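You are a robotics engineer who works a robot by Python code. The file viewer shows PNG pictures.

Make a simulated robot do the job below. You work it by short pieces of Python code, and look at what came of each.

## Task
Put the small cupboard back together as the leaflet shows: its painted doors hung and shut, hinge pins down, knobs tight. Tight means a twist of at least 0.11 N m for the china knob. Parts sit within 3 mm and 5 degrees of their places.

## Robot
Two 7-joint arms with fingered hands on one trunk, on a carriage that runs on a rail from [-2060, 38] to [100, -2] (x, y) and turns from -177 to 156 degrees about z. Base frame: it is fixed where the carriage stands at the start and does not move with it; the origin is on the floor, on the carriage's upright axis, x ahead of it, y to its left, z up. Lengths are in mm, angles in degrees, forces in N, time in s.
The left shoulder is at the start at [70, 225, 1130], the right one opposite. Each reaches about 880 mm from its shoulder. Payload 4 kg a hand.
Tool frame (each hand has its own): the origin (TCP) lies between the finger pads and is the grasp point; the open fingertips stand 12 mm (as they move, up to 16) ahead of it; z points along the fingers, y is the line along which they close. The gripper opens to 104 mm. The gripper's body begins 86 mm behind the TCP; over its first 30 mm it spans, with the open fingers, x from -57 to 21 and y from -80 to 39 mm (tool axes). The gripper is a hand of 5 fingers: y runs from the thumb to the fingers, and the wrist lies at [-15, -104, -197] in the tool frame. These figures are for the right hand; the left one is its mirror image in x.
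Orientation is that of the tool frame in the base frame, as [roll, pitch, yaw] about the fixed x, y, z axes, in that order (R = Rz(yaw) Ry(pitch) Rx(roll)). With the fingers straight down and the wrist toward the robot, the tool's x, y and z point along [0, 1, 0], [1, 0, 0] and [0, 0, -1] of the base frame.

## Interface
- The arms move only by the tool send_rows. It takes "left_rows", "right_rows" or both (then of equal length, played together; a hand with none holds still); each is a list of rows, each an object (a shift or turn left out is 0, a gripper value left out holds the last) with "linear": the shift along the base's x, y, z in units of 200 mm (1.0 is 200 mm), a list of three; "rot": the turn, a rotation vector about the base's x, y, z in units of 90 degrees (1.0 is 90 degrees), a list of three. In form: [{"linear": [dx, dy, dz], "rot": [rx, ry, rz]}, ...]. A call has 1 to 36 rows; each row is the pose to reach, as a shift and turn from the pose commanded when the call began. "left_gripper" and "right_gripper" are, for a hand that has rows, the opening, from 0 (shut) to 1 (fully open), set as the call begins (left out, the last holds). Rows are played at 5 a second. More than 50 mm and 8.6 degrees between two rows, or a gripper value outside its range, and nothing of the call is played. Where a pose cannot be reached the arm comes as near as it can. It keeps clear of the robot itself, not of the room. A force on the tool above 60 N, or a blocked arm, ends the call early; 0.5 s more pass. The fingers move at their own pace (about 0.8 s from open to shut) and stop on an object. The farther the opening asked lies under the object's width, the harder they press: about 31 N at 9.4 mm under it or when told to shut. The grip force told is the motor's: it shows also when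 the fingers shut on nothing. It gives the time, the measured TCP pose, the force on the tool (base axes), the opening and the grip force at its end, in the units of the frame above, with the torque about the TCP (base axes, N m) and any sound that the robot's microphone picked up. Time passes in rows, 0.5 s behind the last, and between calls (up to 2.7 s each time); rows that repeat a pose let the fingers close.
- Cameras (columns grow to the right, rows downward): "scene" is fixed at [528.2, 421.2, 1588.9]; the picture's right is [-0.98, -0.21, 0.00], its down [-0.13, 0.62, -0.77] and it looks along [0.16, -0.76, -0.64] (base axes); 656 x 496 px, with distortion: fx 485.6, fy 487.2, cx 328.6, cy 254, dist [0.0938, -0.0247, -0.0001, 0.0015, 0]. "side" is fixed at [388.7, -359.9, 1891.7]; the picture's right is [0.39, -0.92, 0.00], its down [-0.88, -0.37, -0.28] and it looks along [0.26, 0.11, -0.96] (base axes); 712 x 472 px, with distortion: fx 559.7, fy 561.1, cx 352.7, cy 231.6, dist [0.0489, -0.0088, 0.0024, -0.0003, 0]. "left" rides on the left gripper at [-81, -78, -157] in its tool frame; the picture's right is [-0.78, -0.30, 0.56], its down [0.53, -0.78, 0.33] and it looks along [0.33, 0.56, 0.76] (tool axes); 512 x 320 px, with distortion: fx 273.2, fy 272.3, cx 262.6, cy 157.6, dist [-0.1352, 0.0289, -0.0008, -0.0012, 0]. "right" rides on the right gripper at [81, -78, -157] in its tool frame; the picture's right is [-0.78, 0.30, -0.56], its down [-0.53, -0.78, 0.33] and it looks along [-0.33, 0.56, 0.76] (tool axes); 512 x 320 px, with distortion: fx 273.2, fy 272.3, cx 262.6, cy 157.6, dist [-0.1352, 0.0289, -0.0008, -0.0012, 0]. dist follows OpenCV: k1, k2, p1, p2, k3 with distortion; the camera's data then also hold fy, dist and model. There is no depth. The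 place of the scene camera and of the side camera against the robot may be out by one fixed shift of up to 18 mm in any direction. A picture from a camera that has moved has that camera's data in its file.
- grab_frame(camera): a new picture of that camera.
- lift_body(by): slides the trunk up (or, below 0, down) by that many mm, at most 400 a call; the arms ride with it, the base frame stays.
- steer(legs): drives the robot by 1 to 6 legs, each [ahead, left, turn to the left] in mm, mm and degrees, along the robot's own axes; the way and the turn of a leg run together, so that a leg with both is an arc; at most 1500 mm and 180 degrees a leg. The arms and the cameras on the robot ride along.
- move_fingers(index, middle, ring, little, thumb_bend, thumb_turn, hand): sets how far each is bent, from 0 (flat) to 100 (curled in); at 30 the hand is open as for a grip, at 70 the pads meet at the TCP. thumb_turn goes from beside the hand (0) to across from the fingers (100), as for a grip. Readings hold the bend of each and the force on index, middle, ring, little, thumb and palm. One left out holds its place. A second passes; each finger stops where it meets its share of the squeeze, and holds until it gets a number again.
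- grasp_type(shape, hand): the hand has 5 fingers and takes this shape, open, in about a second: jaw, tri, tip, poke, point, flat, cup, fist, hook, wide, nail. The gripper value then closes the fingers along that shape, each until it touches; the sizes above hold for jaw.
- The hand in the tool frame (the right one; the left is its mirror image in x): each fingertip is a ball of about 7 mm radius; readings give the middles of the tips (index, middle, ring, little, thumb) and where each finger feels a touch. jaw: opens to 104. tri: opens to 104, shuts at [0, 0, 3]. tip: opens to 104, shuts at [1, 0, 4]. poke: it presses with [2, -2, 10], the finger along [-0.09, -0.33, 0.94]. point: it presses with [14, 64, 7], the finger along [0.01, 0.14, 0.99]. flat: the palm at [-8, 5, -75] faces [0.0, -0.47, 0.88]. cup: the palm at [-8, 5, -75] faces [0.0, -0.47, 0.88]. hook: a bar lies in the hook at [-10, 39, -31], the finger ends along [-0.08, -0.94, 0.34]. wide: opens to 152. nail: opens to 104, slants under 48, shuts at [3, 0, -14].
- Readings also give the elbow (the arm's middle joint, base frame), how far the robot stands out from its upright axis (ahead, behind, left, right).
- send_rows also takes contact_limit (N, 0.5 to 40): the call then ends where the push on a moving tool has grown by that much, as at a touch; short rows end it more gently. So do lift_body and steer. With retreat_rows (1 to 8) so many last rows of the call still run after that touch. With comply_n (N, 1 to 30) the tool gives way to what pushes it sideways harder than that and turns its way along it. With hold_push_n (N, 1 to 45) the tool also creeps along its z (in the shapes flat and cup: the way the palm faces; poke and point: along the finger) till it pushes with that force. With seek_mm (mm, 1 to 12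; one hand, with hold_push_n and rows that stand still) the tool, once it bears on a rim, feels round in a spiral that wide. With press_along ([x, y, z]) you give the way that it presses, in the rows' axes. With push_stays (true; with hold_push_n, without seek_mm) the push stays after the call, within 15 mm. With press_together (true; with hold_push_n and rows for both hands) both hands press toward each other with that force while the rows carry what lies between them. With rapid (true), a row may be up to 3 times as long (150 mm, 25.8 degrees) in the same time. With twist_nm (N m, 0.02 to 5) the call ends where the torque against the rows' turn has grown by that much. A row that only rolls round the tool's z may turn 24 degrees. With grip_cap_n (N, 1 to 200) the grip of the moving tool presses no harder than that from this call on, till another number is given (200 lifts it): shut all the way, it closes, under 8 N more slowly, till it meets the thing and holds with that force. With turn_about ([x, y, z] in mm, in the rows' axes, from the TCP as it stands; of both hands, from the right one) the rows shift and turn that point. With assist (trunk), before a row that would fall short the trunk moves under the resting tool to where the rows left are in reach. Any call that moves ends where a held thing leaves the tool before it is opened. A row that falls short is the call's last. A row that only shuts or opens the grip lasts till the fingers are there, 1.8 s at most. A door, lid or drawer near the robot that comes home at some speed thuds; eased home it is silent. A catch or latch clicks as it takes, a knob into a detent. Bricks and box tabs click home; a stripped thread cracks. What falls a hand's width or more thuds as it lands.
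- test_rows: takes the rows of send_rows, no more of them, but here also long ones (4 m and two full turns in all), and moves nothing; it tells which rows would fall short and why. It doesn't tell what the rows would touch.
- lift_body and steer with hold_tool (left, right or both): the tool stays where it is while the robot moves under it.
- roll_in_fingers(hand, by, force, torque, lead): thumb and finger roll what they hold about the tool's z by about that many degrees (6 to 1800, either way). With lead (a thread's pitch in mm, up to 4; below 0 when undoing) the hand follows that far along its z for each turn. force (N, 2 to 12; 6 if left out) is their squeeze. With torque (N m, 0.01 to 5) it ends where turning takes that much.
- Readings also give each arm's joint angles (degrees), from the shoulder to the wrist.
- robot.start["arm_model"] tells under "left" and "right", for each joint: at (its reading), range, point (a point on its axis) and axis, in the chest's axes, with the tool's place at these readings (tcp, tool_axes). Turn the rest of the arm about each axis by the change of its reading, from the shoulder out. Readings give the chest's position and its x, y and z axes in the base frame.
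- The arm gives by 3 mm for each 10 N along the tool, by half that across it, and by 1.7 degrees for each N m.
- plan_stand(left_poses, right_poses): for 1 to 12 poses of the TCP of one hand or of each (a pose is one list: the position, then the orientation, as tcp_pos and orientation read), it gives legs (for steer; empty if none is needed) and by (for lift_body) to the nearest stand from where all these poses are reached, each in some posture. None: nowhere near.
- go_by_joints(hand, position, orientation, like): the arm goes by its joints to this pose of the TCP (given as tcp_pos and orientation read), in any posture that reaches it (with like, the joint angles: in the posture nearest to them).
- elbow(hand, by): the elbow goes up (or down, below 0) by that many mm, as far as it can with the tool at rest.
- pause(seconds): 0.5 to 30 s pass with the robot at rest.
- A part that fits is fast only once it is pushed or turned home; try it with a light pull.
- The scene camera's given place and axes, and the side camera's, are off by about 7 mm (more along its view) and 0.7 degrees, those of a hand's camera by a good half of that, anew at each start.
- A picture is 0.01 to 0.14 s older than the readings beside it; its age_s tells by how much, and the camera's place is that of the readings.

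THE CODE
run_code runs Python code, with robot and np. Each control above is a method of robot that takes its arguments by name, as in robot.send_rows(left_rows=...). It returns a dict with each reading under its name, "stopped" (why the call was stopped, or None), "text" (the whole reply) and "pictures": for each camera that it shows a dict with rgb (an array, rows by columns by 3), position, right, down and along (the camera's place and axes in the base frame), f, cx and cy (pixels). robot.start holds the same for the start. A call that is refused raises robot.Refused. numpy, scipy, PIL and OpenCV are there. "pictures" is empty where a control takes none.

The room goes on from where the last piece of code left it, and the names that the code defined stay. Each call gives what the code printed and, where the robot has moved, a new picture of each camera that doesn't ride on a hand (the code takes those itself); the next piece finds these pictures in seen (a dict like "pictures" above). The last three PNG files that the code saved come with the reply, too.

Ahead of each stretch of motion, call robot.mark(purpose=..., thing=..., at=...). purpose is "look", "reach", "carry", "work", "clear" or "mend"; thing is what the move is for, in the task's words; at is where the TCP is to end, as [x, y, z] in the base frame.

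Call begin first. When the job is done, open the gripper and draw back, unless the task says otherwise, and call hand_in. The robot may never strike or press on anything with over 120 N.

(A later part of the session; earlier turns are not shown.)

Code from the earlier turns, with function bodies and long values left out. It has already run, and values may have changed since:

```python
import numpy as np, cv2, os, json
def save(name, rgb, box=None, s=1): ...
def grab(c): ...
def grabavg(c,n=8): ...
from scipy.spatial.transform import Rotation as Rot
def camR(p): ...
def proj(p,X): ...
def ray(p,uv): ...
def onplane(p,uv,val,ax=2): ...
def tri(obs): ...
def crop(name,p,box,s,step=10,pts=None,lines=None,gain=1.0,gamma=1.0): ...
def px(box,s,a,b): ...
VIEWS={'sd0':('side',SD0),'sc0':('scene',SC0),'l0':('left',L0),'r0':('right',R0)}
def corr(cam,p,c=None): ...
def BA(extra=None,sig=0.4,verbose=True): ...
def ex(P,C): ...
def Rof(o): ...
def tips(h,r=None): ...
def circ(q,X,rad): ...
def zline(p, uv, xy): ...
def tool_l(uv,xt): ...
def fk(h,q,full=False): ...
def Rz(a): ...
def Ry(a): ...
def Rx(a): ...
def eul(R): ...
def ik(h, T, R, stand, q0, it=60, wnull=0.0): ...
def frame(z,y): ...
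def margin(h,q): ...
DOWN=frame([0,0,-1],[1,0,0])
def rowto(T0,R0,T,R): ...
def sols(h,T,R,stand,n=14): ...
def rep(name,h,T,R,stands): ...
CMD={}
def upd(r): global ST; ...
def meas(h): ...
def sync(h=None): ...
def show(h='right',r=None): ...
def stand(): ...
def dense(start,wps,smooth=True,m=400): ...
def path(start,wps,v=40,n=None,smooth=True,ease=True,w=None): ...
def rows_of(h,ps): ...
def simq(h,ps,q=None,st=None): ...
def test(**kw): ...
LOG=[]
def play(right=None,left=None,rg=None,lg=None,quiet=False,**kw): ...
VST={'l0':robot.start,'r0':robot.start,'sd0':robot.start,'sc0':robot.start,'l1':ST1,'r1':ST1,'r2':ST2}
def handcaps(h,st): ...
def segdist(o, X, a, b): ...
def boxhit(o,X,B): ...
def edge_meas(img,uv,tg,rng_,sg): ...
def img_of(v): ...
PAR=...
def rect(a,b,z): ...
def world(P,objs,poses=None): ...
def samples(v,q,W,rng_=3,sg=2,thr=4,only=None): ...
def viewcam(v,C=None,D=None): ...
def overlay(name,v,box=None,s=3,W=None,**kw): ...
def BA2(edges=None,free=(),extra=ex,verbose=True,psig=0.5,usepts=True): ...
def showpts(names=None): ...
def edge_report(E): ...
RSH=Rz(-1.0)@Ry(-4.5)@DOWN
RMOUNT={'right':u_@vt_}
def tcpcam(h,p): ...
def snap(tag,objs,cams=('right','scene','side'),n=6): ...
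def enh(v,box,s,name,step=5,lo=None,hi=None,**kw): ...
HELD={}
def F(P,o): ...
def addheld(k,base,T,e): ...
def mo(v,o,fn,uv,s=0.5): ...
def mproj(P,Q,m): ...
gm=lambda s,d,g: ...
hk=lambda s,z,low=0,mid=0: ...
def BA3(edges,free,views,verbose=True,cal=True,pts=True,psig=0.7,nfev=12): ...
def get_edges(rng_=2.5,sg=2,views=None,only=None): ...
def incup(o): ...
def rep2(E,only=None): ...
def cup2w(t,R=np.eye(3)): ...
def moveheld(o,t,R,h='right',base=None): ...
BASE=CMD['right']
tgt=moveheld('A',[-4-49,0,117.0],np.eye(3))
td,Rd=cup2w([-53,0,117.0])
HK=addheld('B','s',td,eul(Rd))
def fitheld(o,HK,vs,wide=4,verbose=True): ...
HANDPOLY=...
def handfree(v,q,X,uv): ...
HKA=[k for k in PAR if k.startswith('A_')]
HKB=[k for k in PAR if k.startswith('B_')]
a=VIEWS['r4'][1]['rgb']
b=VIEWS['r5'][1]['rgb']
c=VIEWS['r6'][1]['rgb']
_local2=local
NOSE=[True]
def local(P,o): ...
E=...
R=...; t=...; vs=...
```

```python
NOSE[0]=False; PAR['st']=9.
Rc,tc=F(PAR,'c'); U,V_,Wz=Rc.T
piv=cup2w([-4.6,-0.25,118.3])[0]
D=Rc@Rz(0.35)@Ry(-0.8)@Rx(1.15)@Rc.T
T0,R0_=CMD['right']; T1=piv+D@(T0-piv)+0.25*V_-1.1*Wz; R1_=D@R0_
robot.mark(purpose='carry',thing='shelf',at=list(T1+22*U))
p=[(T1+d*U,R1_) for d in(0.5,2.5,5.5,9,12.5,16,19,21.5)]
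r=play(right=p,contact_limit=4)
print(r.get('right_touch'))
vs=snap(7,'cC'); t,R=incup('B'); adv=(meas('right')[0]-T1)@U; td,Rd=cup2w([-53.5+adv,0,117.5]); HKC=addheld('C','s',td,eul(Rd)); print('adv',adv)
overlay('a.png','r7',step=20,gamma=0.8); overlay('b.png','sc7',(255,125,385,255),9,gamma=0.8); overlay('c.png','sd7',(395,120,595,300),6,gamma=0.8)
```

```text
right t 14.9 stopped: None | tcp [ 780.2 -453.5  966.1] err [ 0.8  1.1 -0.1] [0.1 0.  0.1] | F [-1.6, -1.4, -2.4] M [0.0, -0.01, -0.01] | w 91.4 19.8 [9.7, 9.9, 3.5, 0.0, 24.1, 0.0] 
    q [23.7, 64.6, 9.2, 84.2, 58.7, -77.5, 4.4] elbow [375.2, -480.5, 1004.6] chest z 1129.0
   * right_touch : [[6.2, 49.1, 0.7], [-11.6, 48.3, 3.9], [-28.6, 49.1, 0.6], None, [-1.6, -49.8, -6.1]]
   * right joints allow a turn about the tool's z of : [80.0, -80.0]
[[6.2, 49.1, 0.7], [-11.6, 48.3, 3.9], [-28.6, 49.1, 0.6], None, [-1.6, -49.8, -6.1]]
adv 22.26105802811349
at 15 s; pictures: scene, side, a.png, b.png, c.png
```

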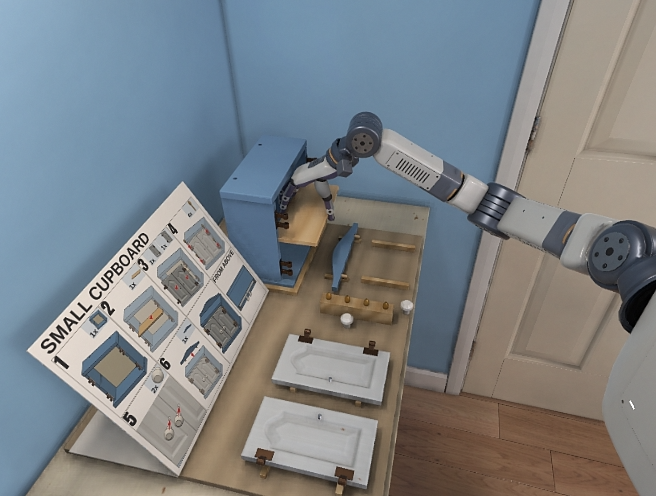

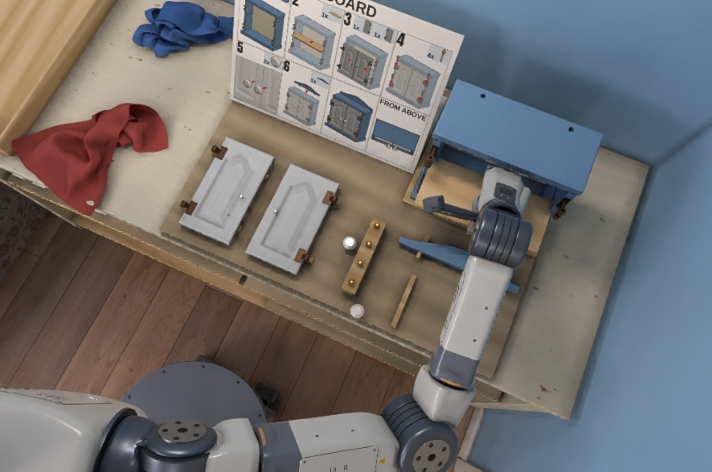

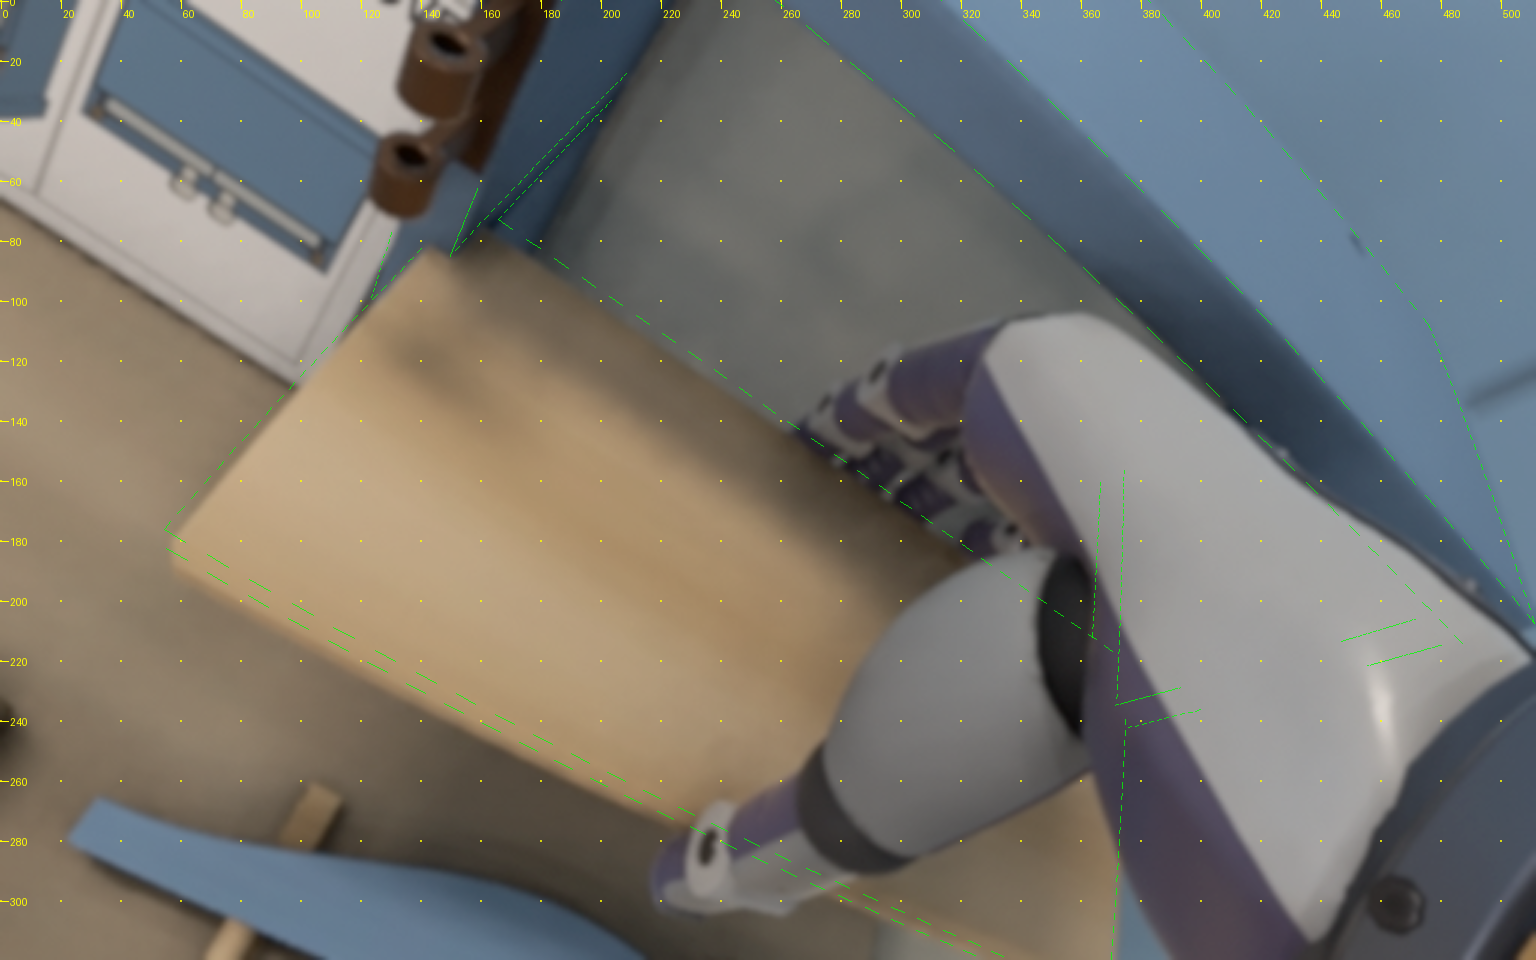

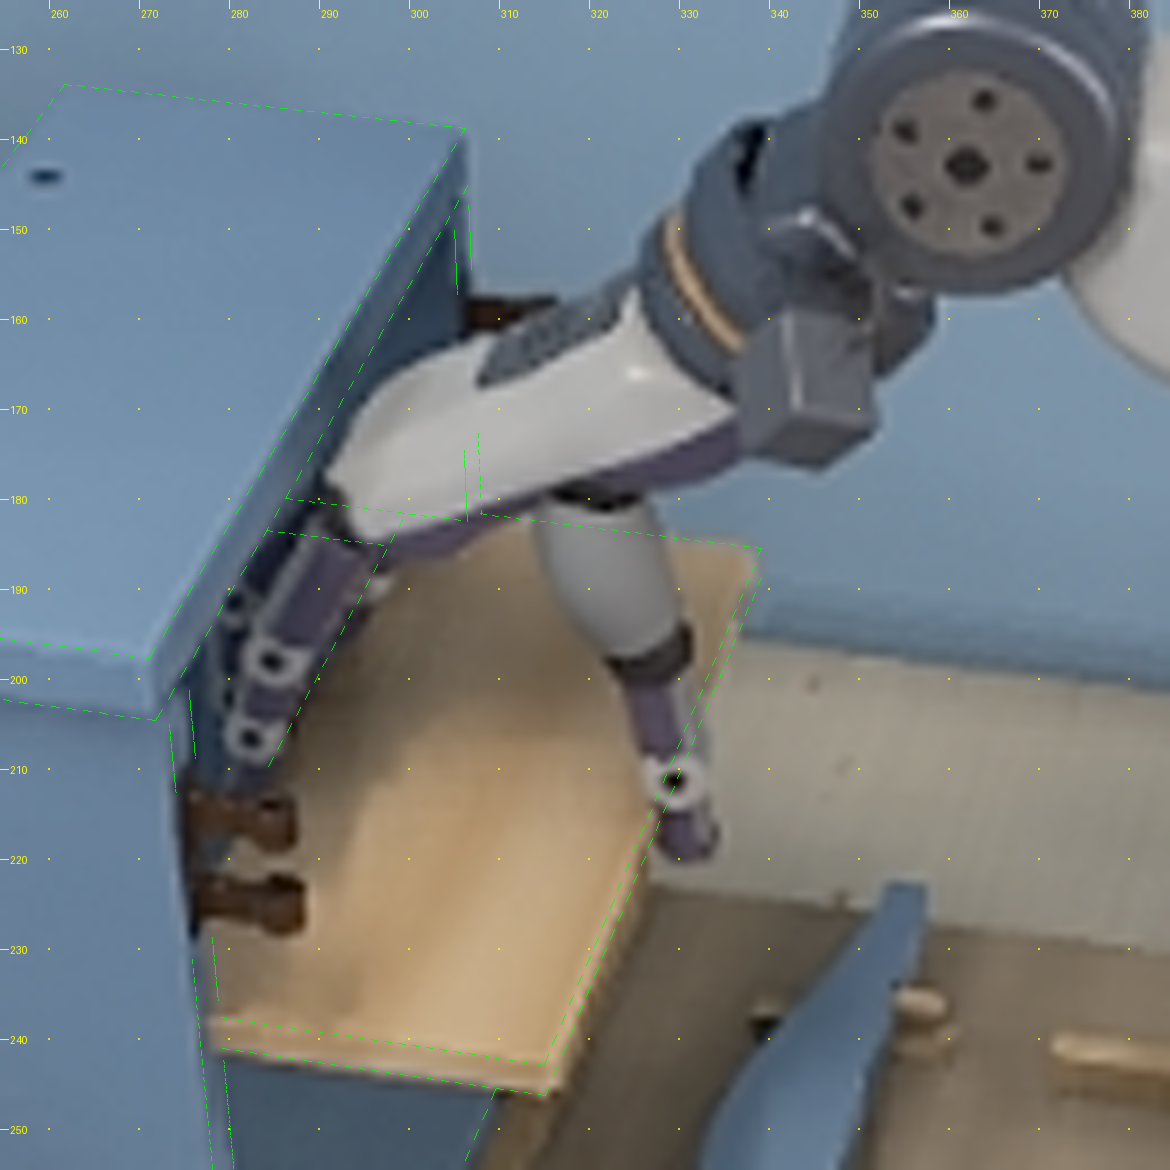

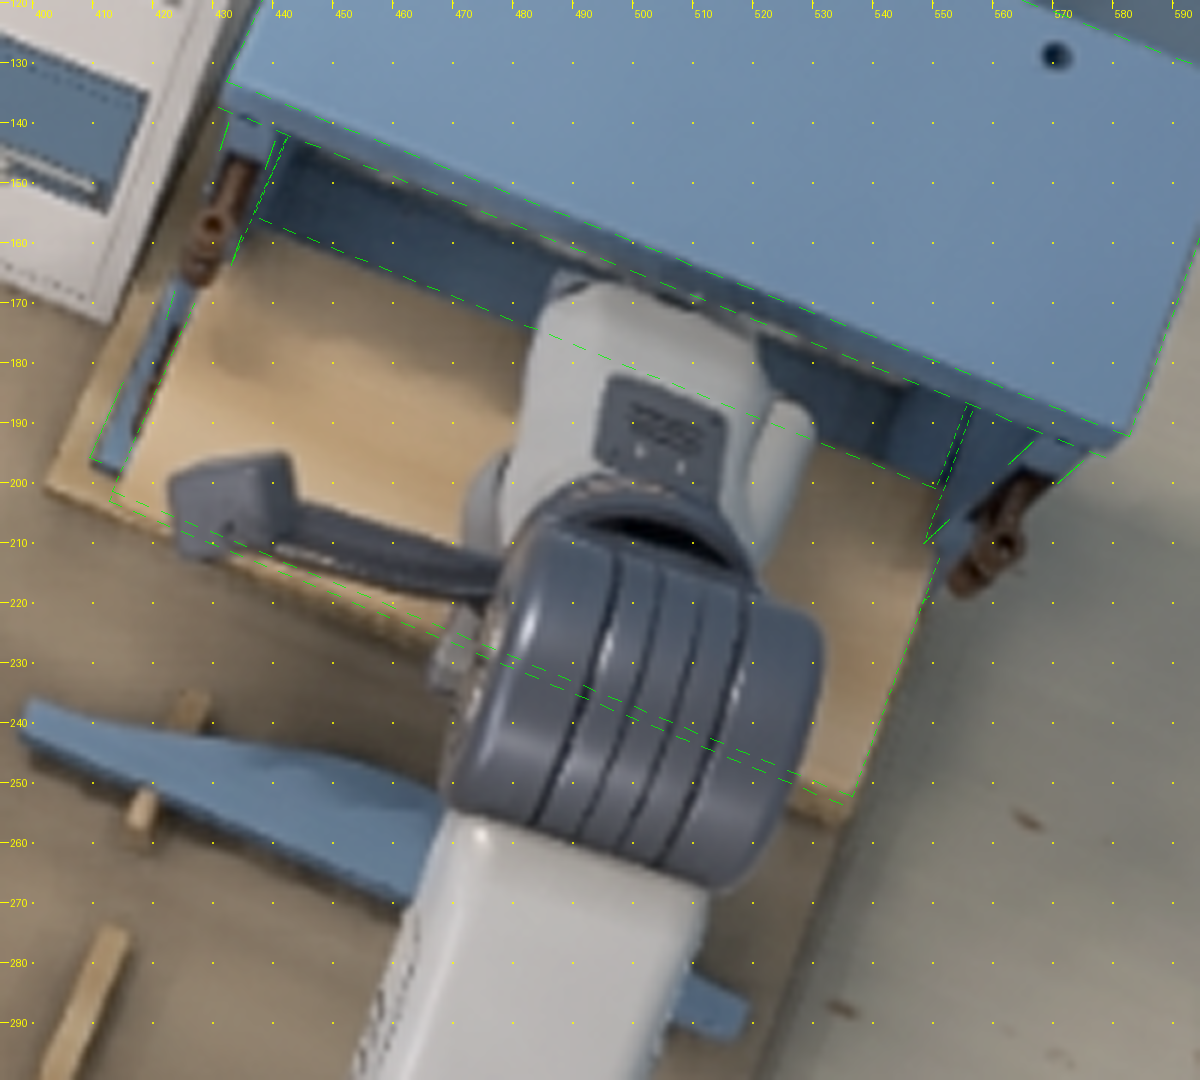

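```python
PAR['C_x']-=3
t,R=fitheld('C',HKC,vs); print(t,eul(R))
for s in(1,-1): print('far corner top',t+R@[PAR['sd'],s*PAR['sw'],0])
print(tcpcam('right',viewcam('r7'))[0]-tcpcam('right',viewcam('r6'))[0],CMD['right'][0],eul(CMD['right'][1]))
enh('sd7',(470,150,540,200),16,'a.png'); enh('sc7',(275,150,325,200),18,'b.png'); overlay('c.png','r7',step=20,gamma=0.7)
```

```text
r7 [-0.56 -1.97  1.32  0.12  0.01  0.01]
C_x=779.92(0.27) C_y=-456.31(0.14) C_z=970.09(0.16) C_r=-0.00(0.12) C_p=0.70(0.23) C_w=0.29(0.11)
pts>0.8px []
r7 [('C0', 19, -0.14, 0.2), ('C1', 8, -0.12, 0.29), ('C2', 10, 0.55, 0.24), ('C3', 33, 0.1, 0.19), ('C6', 25, -0.76, 0.46)]
sc7 [('C1', 1, 1.02, 0.0), ('C3', 7, -0.09, 0.25), ('C6', 13, -0.66, 0.27), ('C7', 9, -0.1, 0.12)]
sd7 [('C0', 14, -0.11, 0.15), ('C1', 2, 0.1, 0.06), ('C3', 7, -0.01, 0.06), ('C6', 1, 0.66, 0.0)]
[-30.99458008  -0.03688497 116.57176158] [-0.00443108  0.70227909  1.19205578]
far corner top [ 15.56358801 114.2789589  115.96327324]
far corner top [  20.27888013 -112.31701891  115.98079994]
[21.85130894  0.52264323 -3.21215493] [ 779.42094768 -454.63492186  966.16346359] [175.46980654  -2.24833637  90.63559268]
at 15 s; pictures: a.png, b.png, c.png
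```

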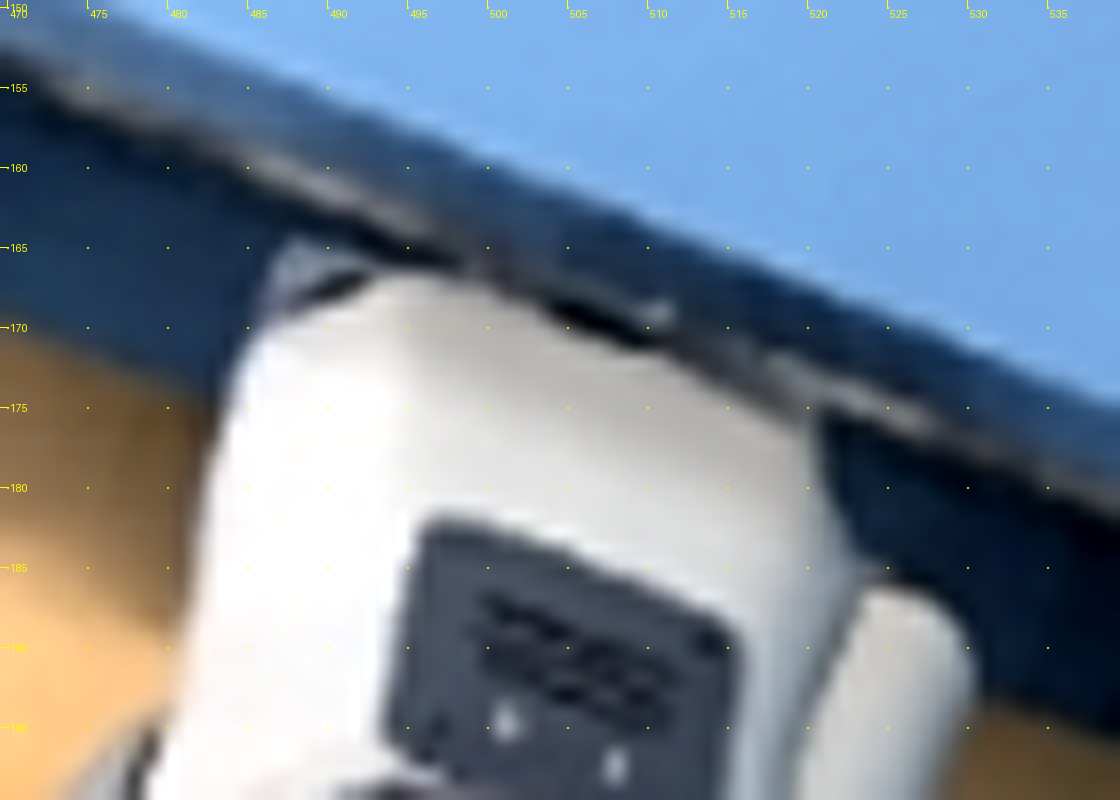

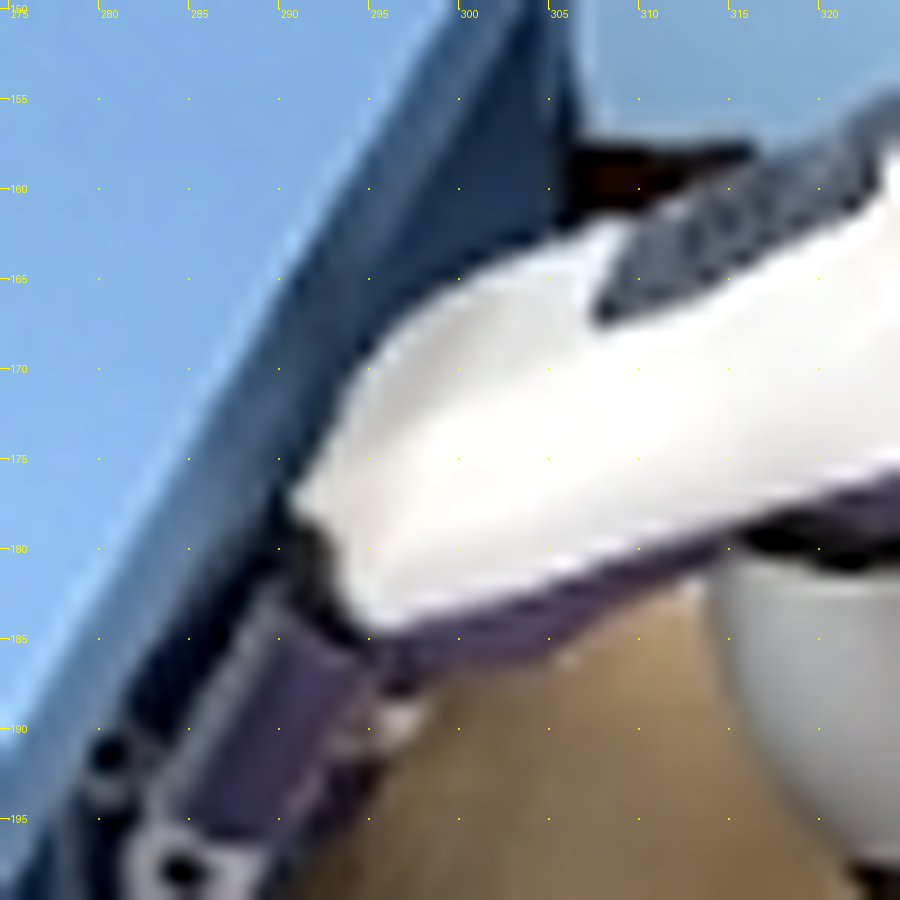

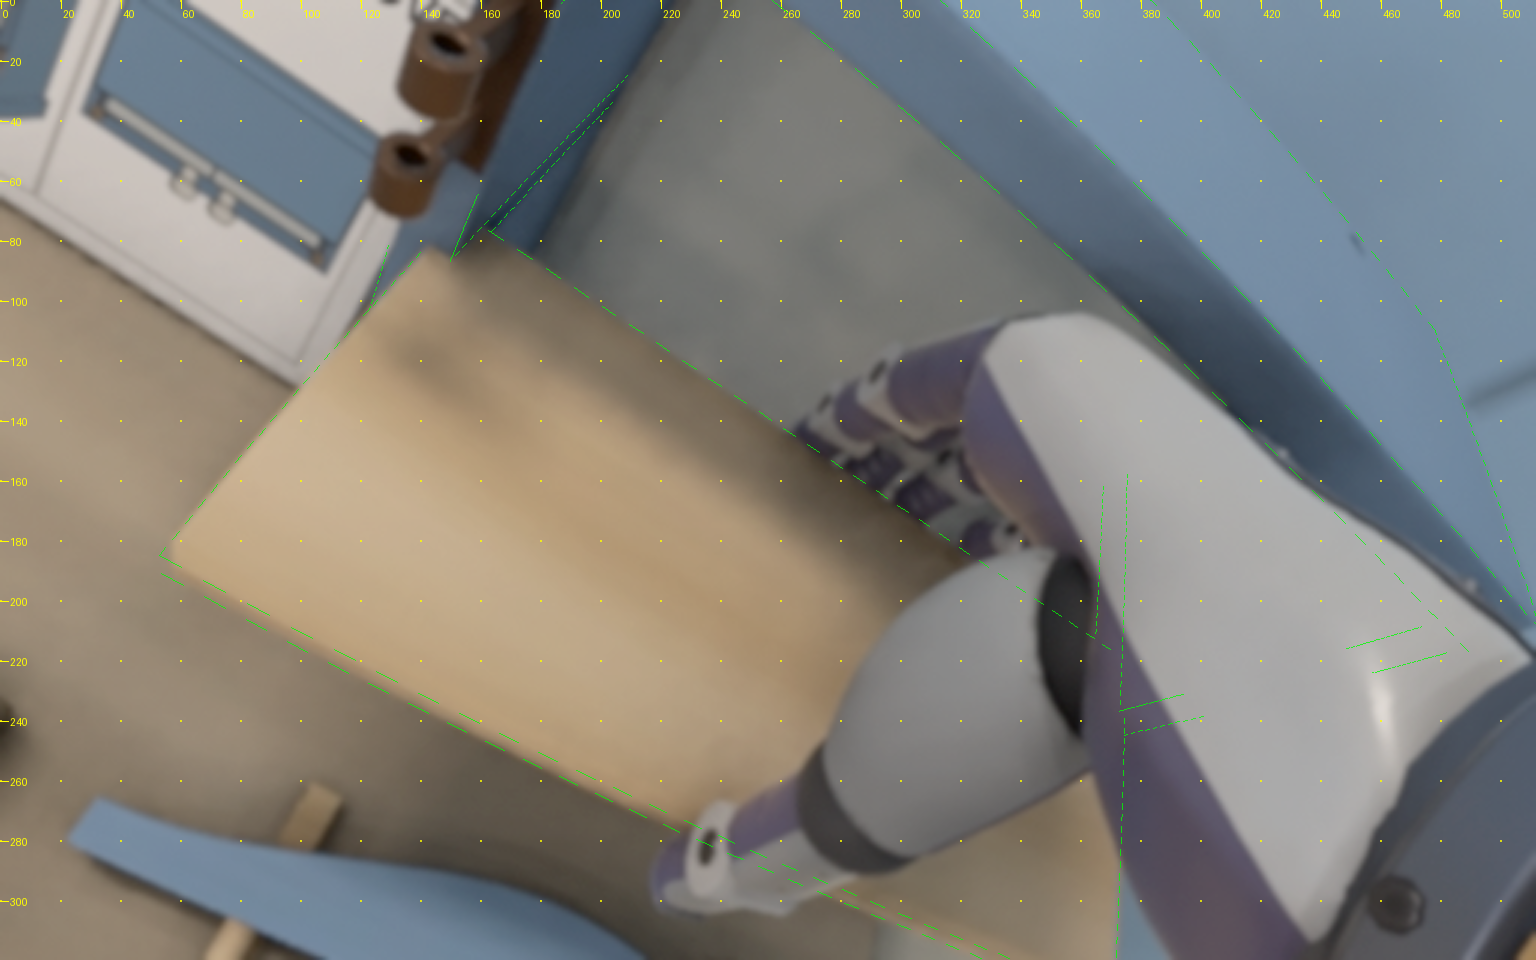

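```python
piv=cup2w([10,0,112])[0]; T0,R0_=CMD['right']; p=[]
for f,d in((0.4,1),(0.8,3.5),(1,6)):
    D=Rc@Rz(-1.0*f)@Ry(-2.6*f)@Rc.T; p.append((piv+D@(T0-piv)+d*U-0.3*f*V_,D@R0_))
robot.mark(purpose='carry',thing='shelf',at=list(p[-1][0]))
r=play(right=p,contact_limit=4)
vs=snap(8,'cD'); td,Rd=cup2w([-25,0,115.3],Ry(-1.9)); HKD=addheld('D','s',td,eul(Rd))
t,R=fitheld('D',HKD,vs); print(t,eul(R))
for s in(1,-1): print('far corner top',t+R@[PAR['sd'],s*PAR['sw'],0])
overlay('a.png','r8',step=20,gamma=0.7); enh('sc8',(265,150,345,255),10,'b.png')
```

```text
right t 15.9 stopped: None | tcp [ 786.6 -453.3  963.5] err [ 1.1  1.  -0.8] [ 0.1  0.2 -0.1] | F [-0.5, 0.0, -1.3] M [0.01, -0.03, 0.01] | w 91.8 19.8 [9.9, 10.3, 3.0, 0.1, 23.6, 0.0] 
    q [22.2, 63.7, 10.3, 85.0, 57.0, -75.0, 5.5] elbow [373.4, -477.9, 1000.7] chest z 1129.0
   * right_touch : [[6.8, 48.9, 1.9], [-11.2, 48.4, 3.5], [-28.5, 49.0, 0.1], None, [0.4, -49.1, -6.3]]
   * right joints allow a turn about the tool's z of : [90.0, -90.0]
r8 [-0.88 -2.77  2.18  0.05  0.01  0.02]
D_x=786.00(0.26) D_y=-455.58(0.12) D_z=968.02(0.15) D_r=0.14(0.11) D_p=-2.08(0.22) D_w=-1.26(0.11)
pts>0.8px []
r8 [('D0', 19, -0.0, 0.19), ('D1', 8, -0.07, 0.33), ('D2', 8, -0.08, 0.17), ('D3', 29, -0.05, 0.28), ('D6', 24, 0.53, 0.98)]
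sc8 [('D3', 6, 0.02, 0.79), ('D6', 13, -0.16, 0.2), ('D7', 8, 0.07, 0.05)]
sd8 [('D0', 14, -0.12, 0.06), ('D1', 3, -0.07, 0.1), ('D3', 5, -0.05, 0.04)]
[-24.93074815   0.78895269 114.49950097] [ 0.1439965  -2.08156032 -0.35524626]
far corner top [ 24.65837615 113.80582279 116.56135908]
far corner top [  23.27383013 -112.83426735  115.99212827]
at 16 s; pictures: scene, side, a.png, b.png
```

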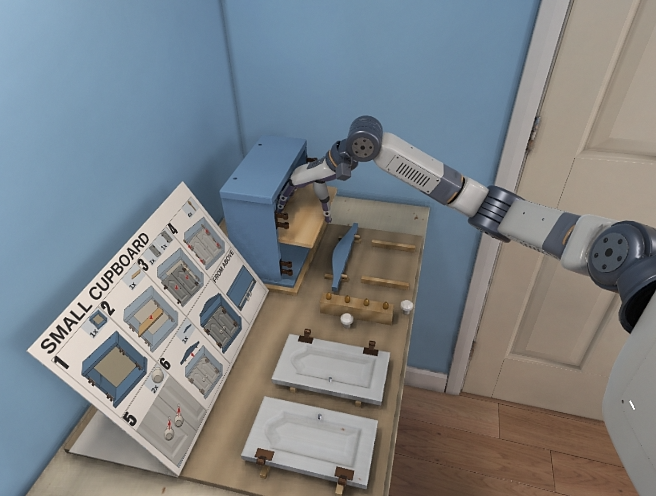

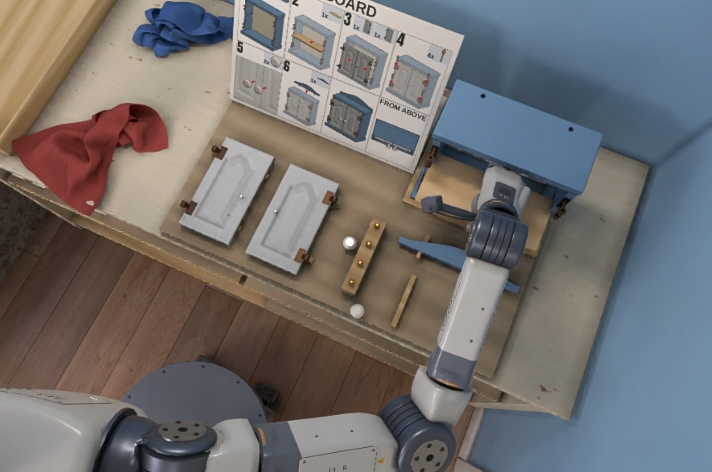

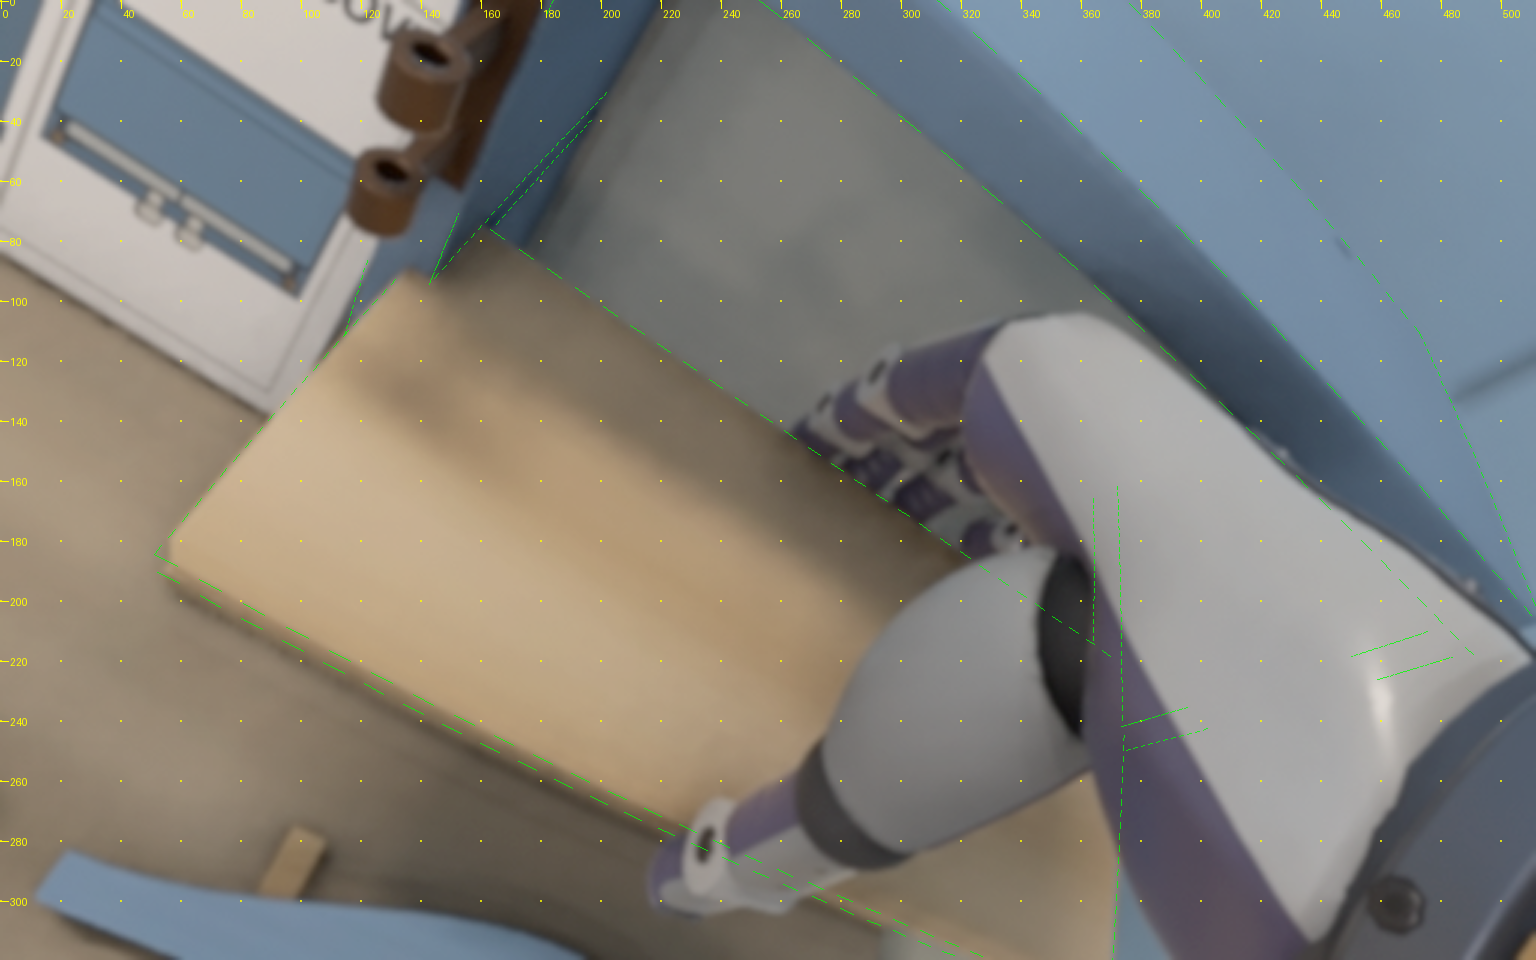

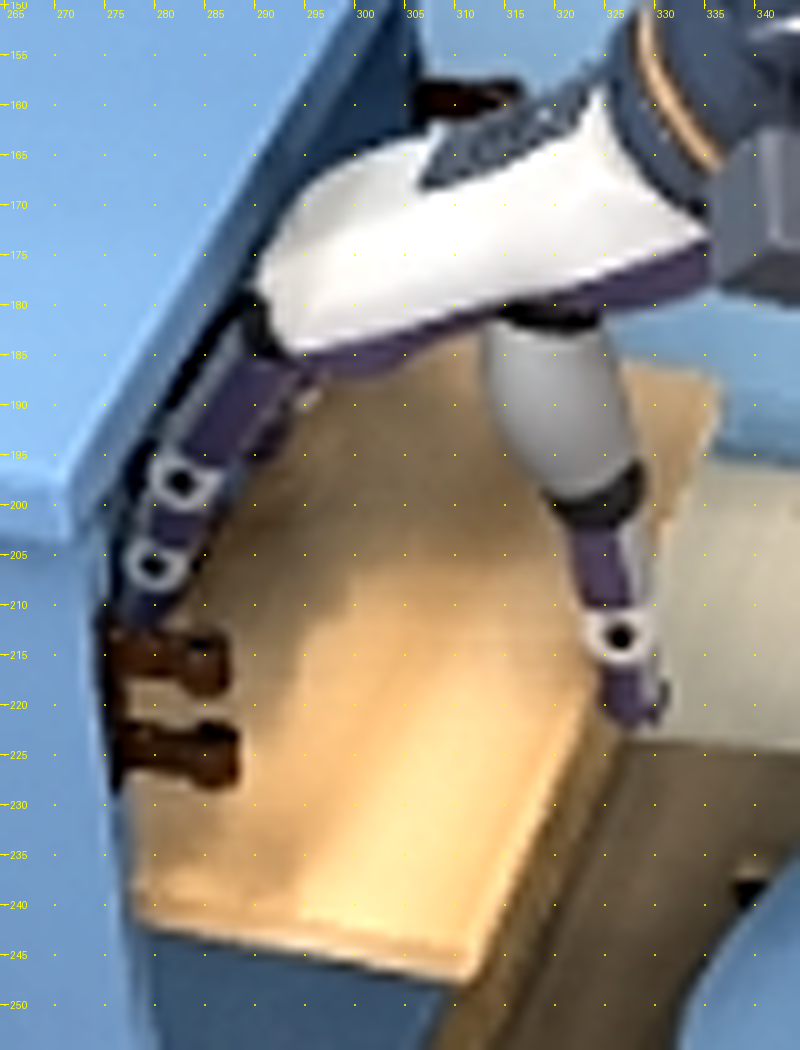

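```python
def pitchR(phi,yaw=-0.9): return Rz(yaw)@Ry(-phi)@DOWN
robot.mark(purpose='clear',thing='shelf',at=[730,-453,986])
T0,R0_=CMD['right']
p=[(T0,R0_),(T0,R0_)]+path((T0,R0_),[([765,-453,971],pitchR(13)),([732,-452,984],pitchR(25))],n=4,ease=False)
r=play(right=p,rg=0.95)
robot.mark(purpose='reach',thing='shelf',at=[704,-452,958])
p=path(CMD['right'],[([712,-452,978],pitchR(40)),([704,-452,960],pitchR(50))],n=6)
r=play(right=p,rg=0.0)
print(r['right_fingertips'],tips('right').round(1))
vs=snap(9,'cE'); t,R=incup('D'); td,Rd=cup2w(t-[0,0,1],Ry(-4)); HKE=addheld('E','s',td,eul(Rd))
t,R=fitheld('E',HKE,vs); print(t,eul(R))
for s in(1,-1): print('far corner top',t+R@[PAR['sd'],s*PAR['sw'],0])
print('near edge mid',cup2w(t+R@[-PAR['sd'],0,-4.5])[0])
overlay('a.png','r9',step=20,gamma=0.7); overlay('b.png','sc9',(255,145,385,275),9,gamma=0.8)
```

```text
right t 18.4 stopped: None | tcp [ 731.  -450.7  982.7] err [-1.   1.3 -1.3] [-0.1 -0.3  0. ] | F [0.3, 0.9, -0.5] M [0.04, 0.01, 0.02] | w 143.7 0.1 [0.1, 0.0, 0.1, 0.1, 0.0, 0.1] 
    q [-4.1, 50.9, 40.6, 108.2, 49.4, -66.4, 4.1] elbow [295.5, -464.3, 924.5] chest z 1129.0
   * right joints allow a turn about the tool's z of : [240.0, -180.0]
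right t 20.1 stopped: None | tcp [ 703.9 -451.4  959.2] err [-0.1  0.6 -0.8] [-0.2 -0.2 -0.2] | F [0.3, -0.4, -0.4] M [-0.04, -0.01, -0.01] | w 103.8 0.0 [0.0, 0.0, 0.0, 0.0, 0.0, 0.1] 
    q [-14.2, 29.9, 48.4, 114.8, 55.0, -36.5, -15.7] elbow [214.1, -393.8, 844.3] chest z 1129.0
   * right joints allow a turn about the tool's z of : [360.0, -210.0]
[[5.9, 58.3, 3.0], [-10.2, 55.4, 2.8], [-27.5, 55.0, 0.3], [-42.5, 54.9, -17.1], [0.1, -62.1, 1.8]] [[ 743.6 -446.1 1002. ]
 [ 741.3 -462.2 1000. ]
 [ 738.8 -479.4 1001.4]
 [ 725.1 -494.1 1012.5]
 [ 665.5 -450.7  910.3]]
r9 [ 0.32 -0.62  1.53 -0.08  0.09 -0.13]
E_x=787.05(0.22) E_y=-455.29(0.22) E_z=966.97(0.20) E_r=0.03(0.12) E_p=0.84(0.17) E_w=-1.13(0.18)
pts>0.8px []
r9 [('E0', 37, -0.37, 0.26), ('E2', 17, -0.37, 0.47), ('E3', 2, 2.06, 0.05), ('E6', 32, 0.54, 0.51)]
sc9 [('E0', 11, 0.05, 0.14), ('E1', 4, 0.58, 0.25), ('E3', 6, -0.19, 0.61), ('E6', 18, 0.18, 0.45), ('E7', 8, -0.26, 0.41)]
sd9 [('E0', 27, 0.14, 0.12), ('E1', 5, 0.04, 0.11), ('E3', 5, -0.17, 0.05), ('E6', 20, -0.08, 0.31)]
[-23.8809521    1.09917935 113.45483114] [ 0.02655873  0.84456531 -0.22860254]
far corner top [ 25.496336   114.22557633 112.78612961]
far corner top [  24.5905064  -112.41762319  112.68108261]
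near edge mid [ 738.07009121 -454.31929829  963.19592652]
at 21 s; pictures: scene, side, a.png, b.png
```

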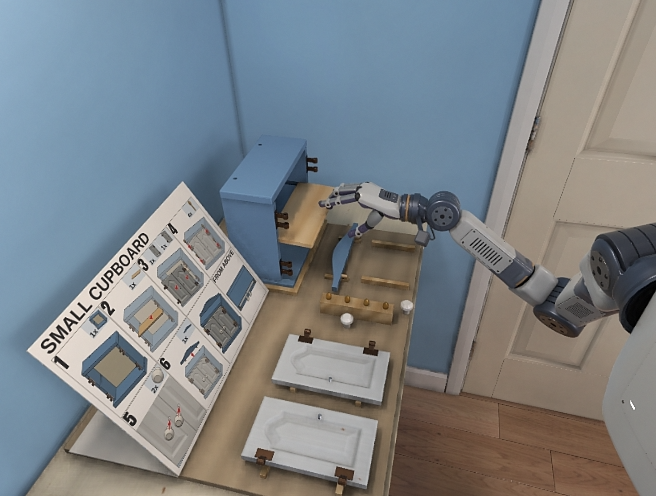

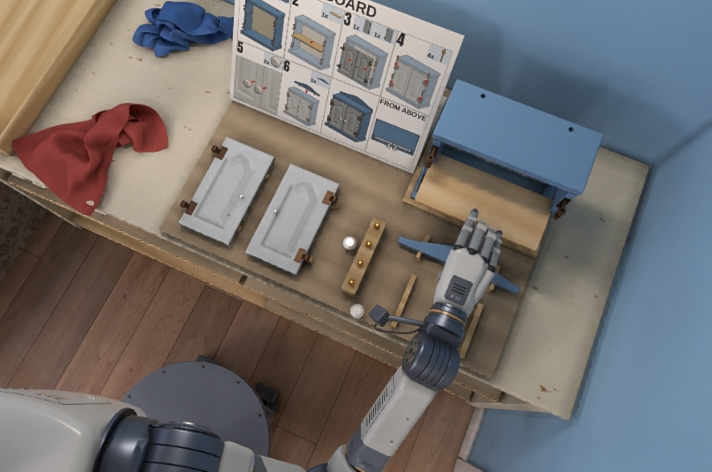

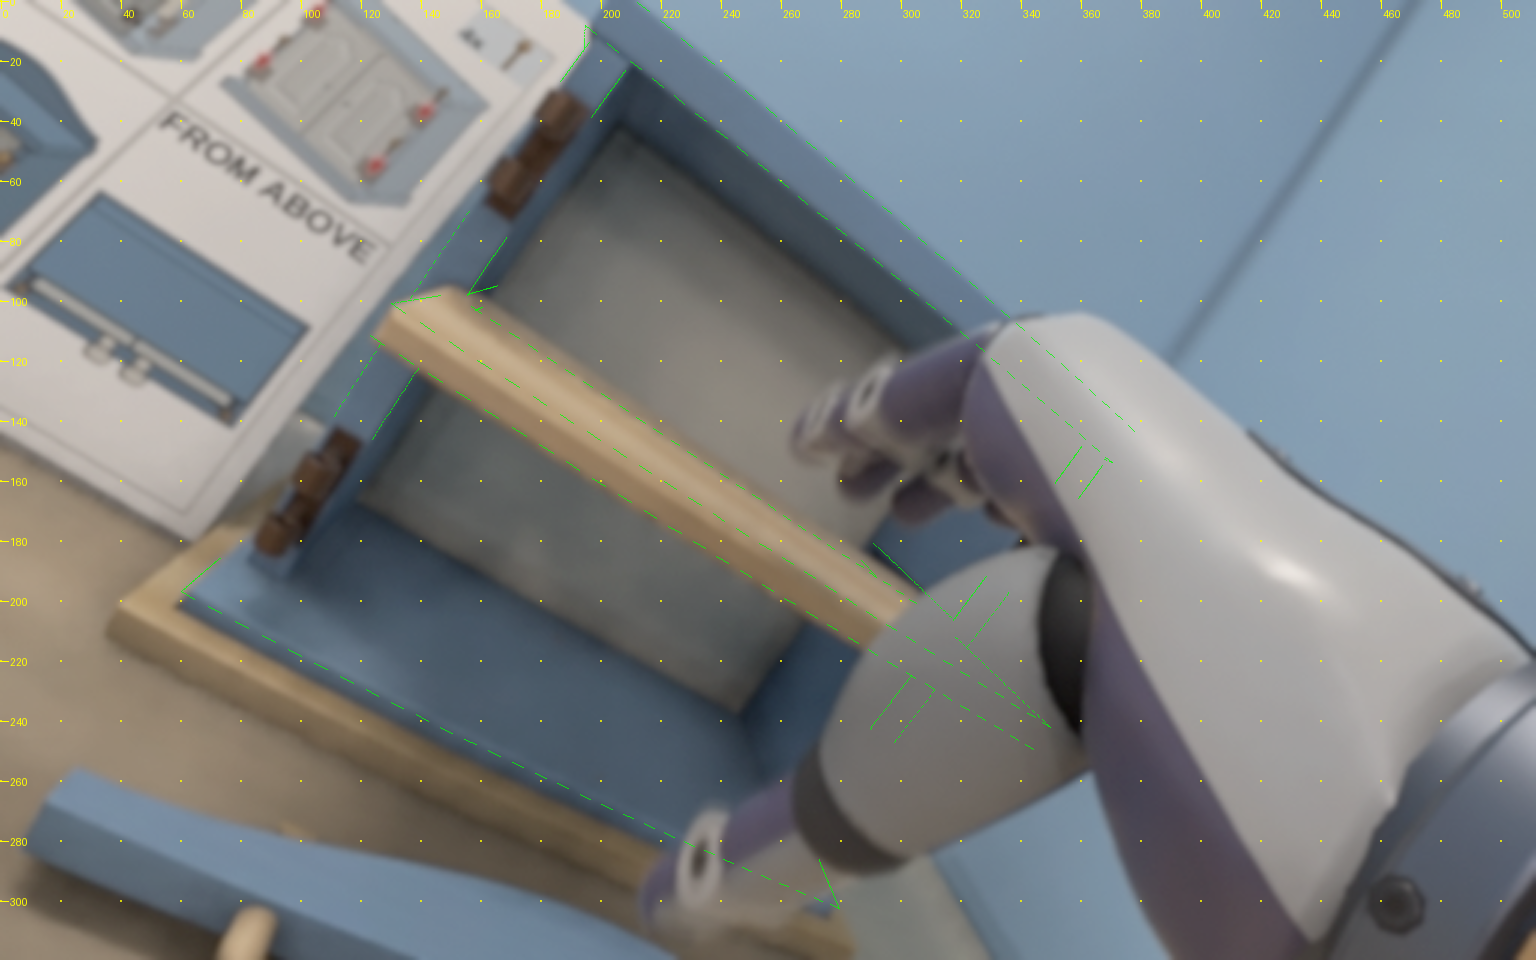

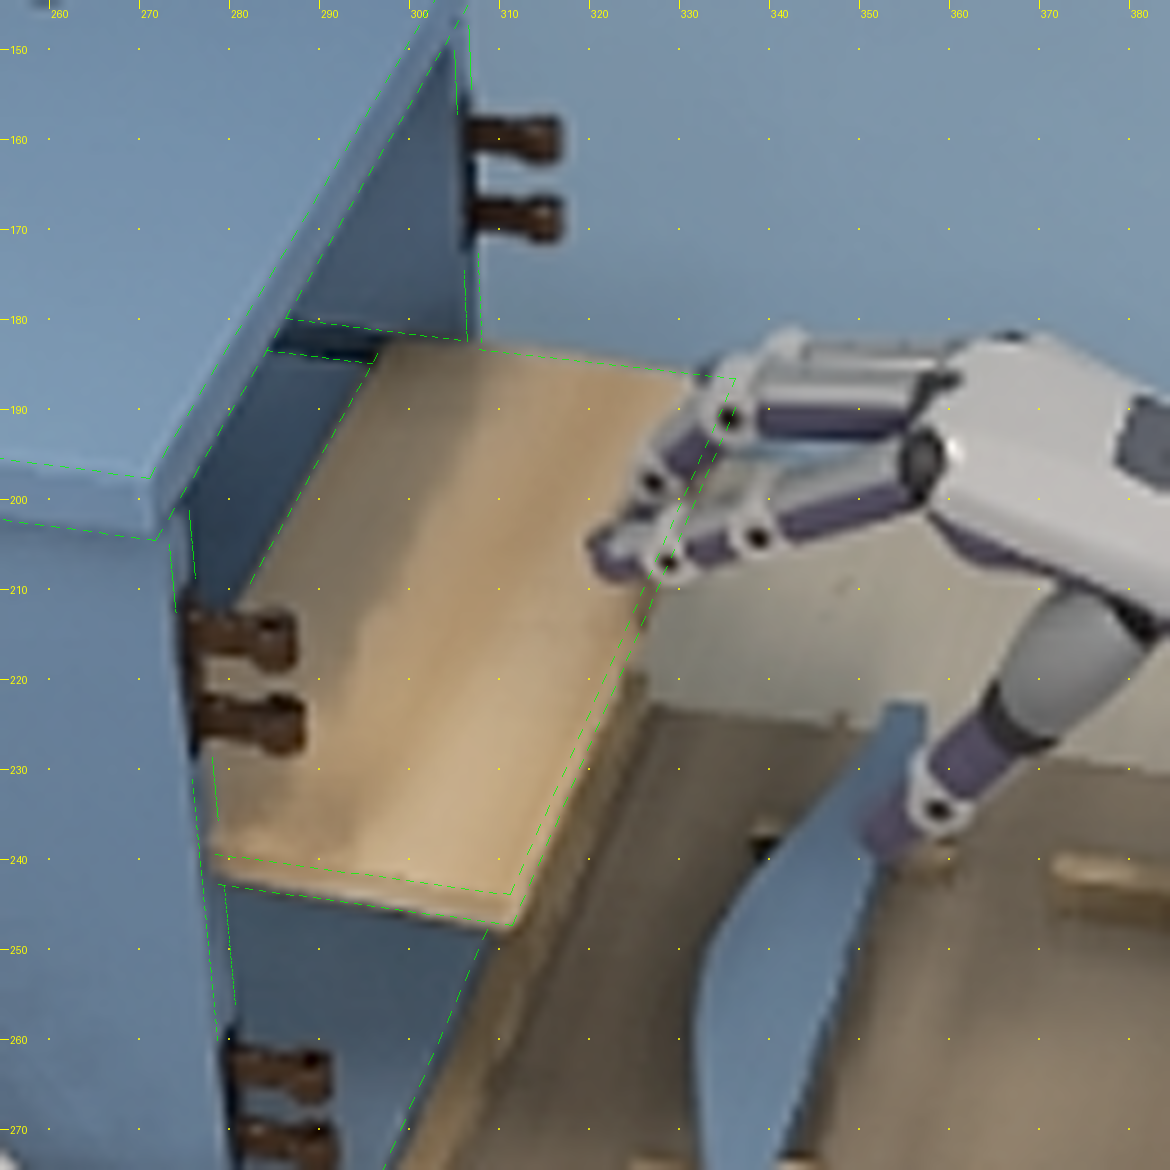

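```python
g=robot.grab_frame(camera='right'); print(g['text'],g['taken'])
save('a.png',g['pictures']['right']['rgb'],None,2)
crop('b.png',grab('scene'),(290,160,420,270),8)
print(LOG[-1]['text'])
```

```text
taken 
time: 20.1
left_tcp_pos: [502.1, 441.4, 1079.9]
left_orientation: [165.2, 0.0, 109.8]
left_ft_force: [-0.1, 0.5, 0.1]
left_moment: [0.02, -0.02, -0.02]
left_grip_width: 103.8
left_grip_force: 0.2
left_shape: jaw
left_bend: [30.0, 30.0, 30.0, 30.0, 30.0, 97.0]
left_finger forces: [0.0, 0.0, 0.0, 0.1, 0.0, 0.0]
left_fingertips: [[-6.5, 58.1, 2.8], [11.1, 58.6, 3.6], [28.5, 60.3, 0.5], [42.9, 57.0, -19.2], [-0.1, -59.3, 2.3]]
left_joint angles: [96.3, 79.4, -72.9, 129.1, 63.2, -77.1, 55.7]
left_elbow: [101.6, 578.2, 1145.3]
right_tcp_pos: [703.9, -451.4, 959.2]
right_orientation: [129.8, 0.2, 88.9]
right_ft_force: [0.3, -0.4, -0.4]
right_moment: [-0.04, -0.01, -0.01]
right_grip_width: 103.8
right_grip_force: 0.0
right_shape: wide
right_bend: [31.0, 33.0, 34.0, 33.0, 36.0, 97.0]
right_finger forces: [0.0, 0.0, 0.0, 0.0, 0.0, 0.1]
right_fingertips: [[5.9, 58.3, 3.0], [-10.2, 55.4, 2.8], [-27.5, 55.0, 0.3], [-42.5, 54.9, -17.1], [0.1, -62.1, 1.8]]
right_joint angles: [-14.2, 29.9, 48.4, 114.8, 55.0, -36.5, -15.7]
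right_elbow: [214.1, -393.8, 844.3]
right joints allow a turn about the tool's z of: [360.0, -210.0]
trunk travel left (down, up): [-625.0, 315.0]
robot x, y, heading: [96.7, -4.4, 14.7]
stands out: [573.0, 2322.0, 771.0, 645.0]
chest position: [98.7, -3.6, 1129.0]
chest axes: [[0.9669, 0.2551, 0.0001], [-0.2551, 0.9669, 0.0], [-0.0001, 0.0, 1.0]]
at 24 s; pictures: a.png, b.png
```

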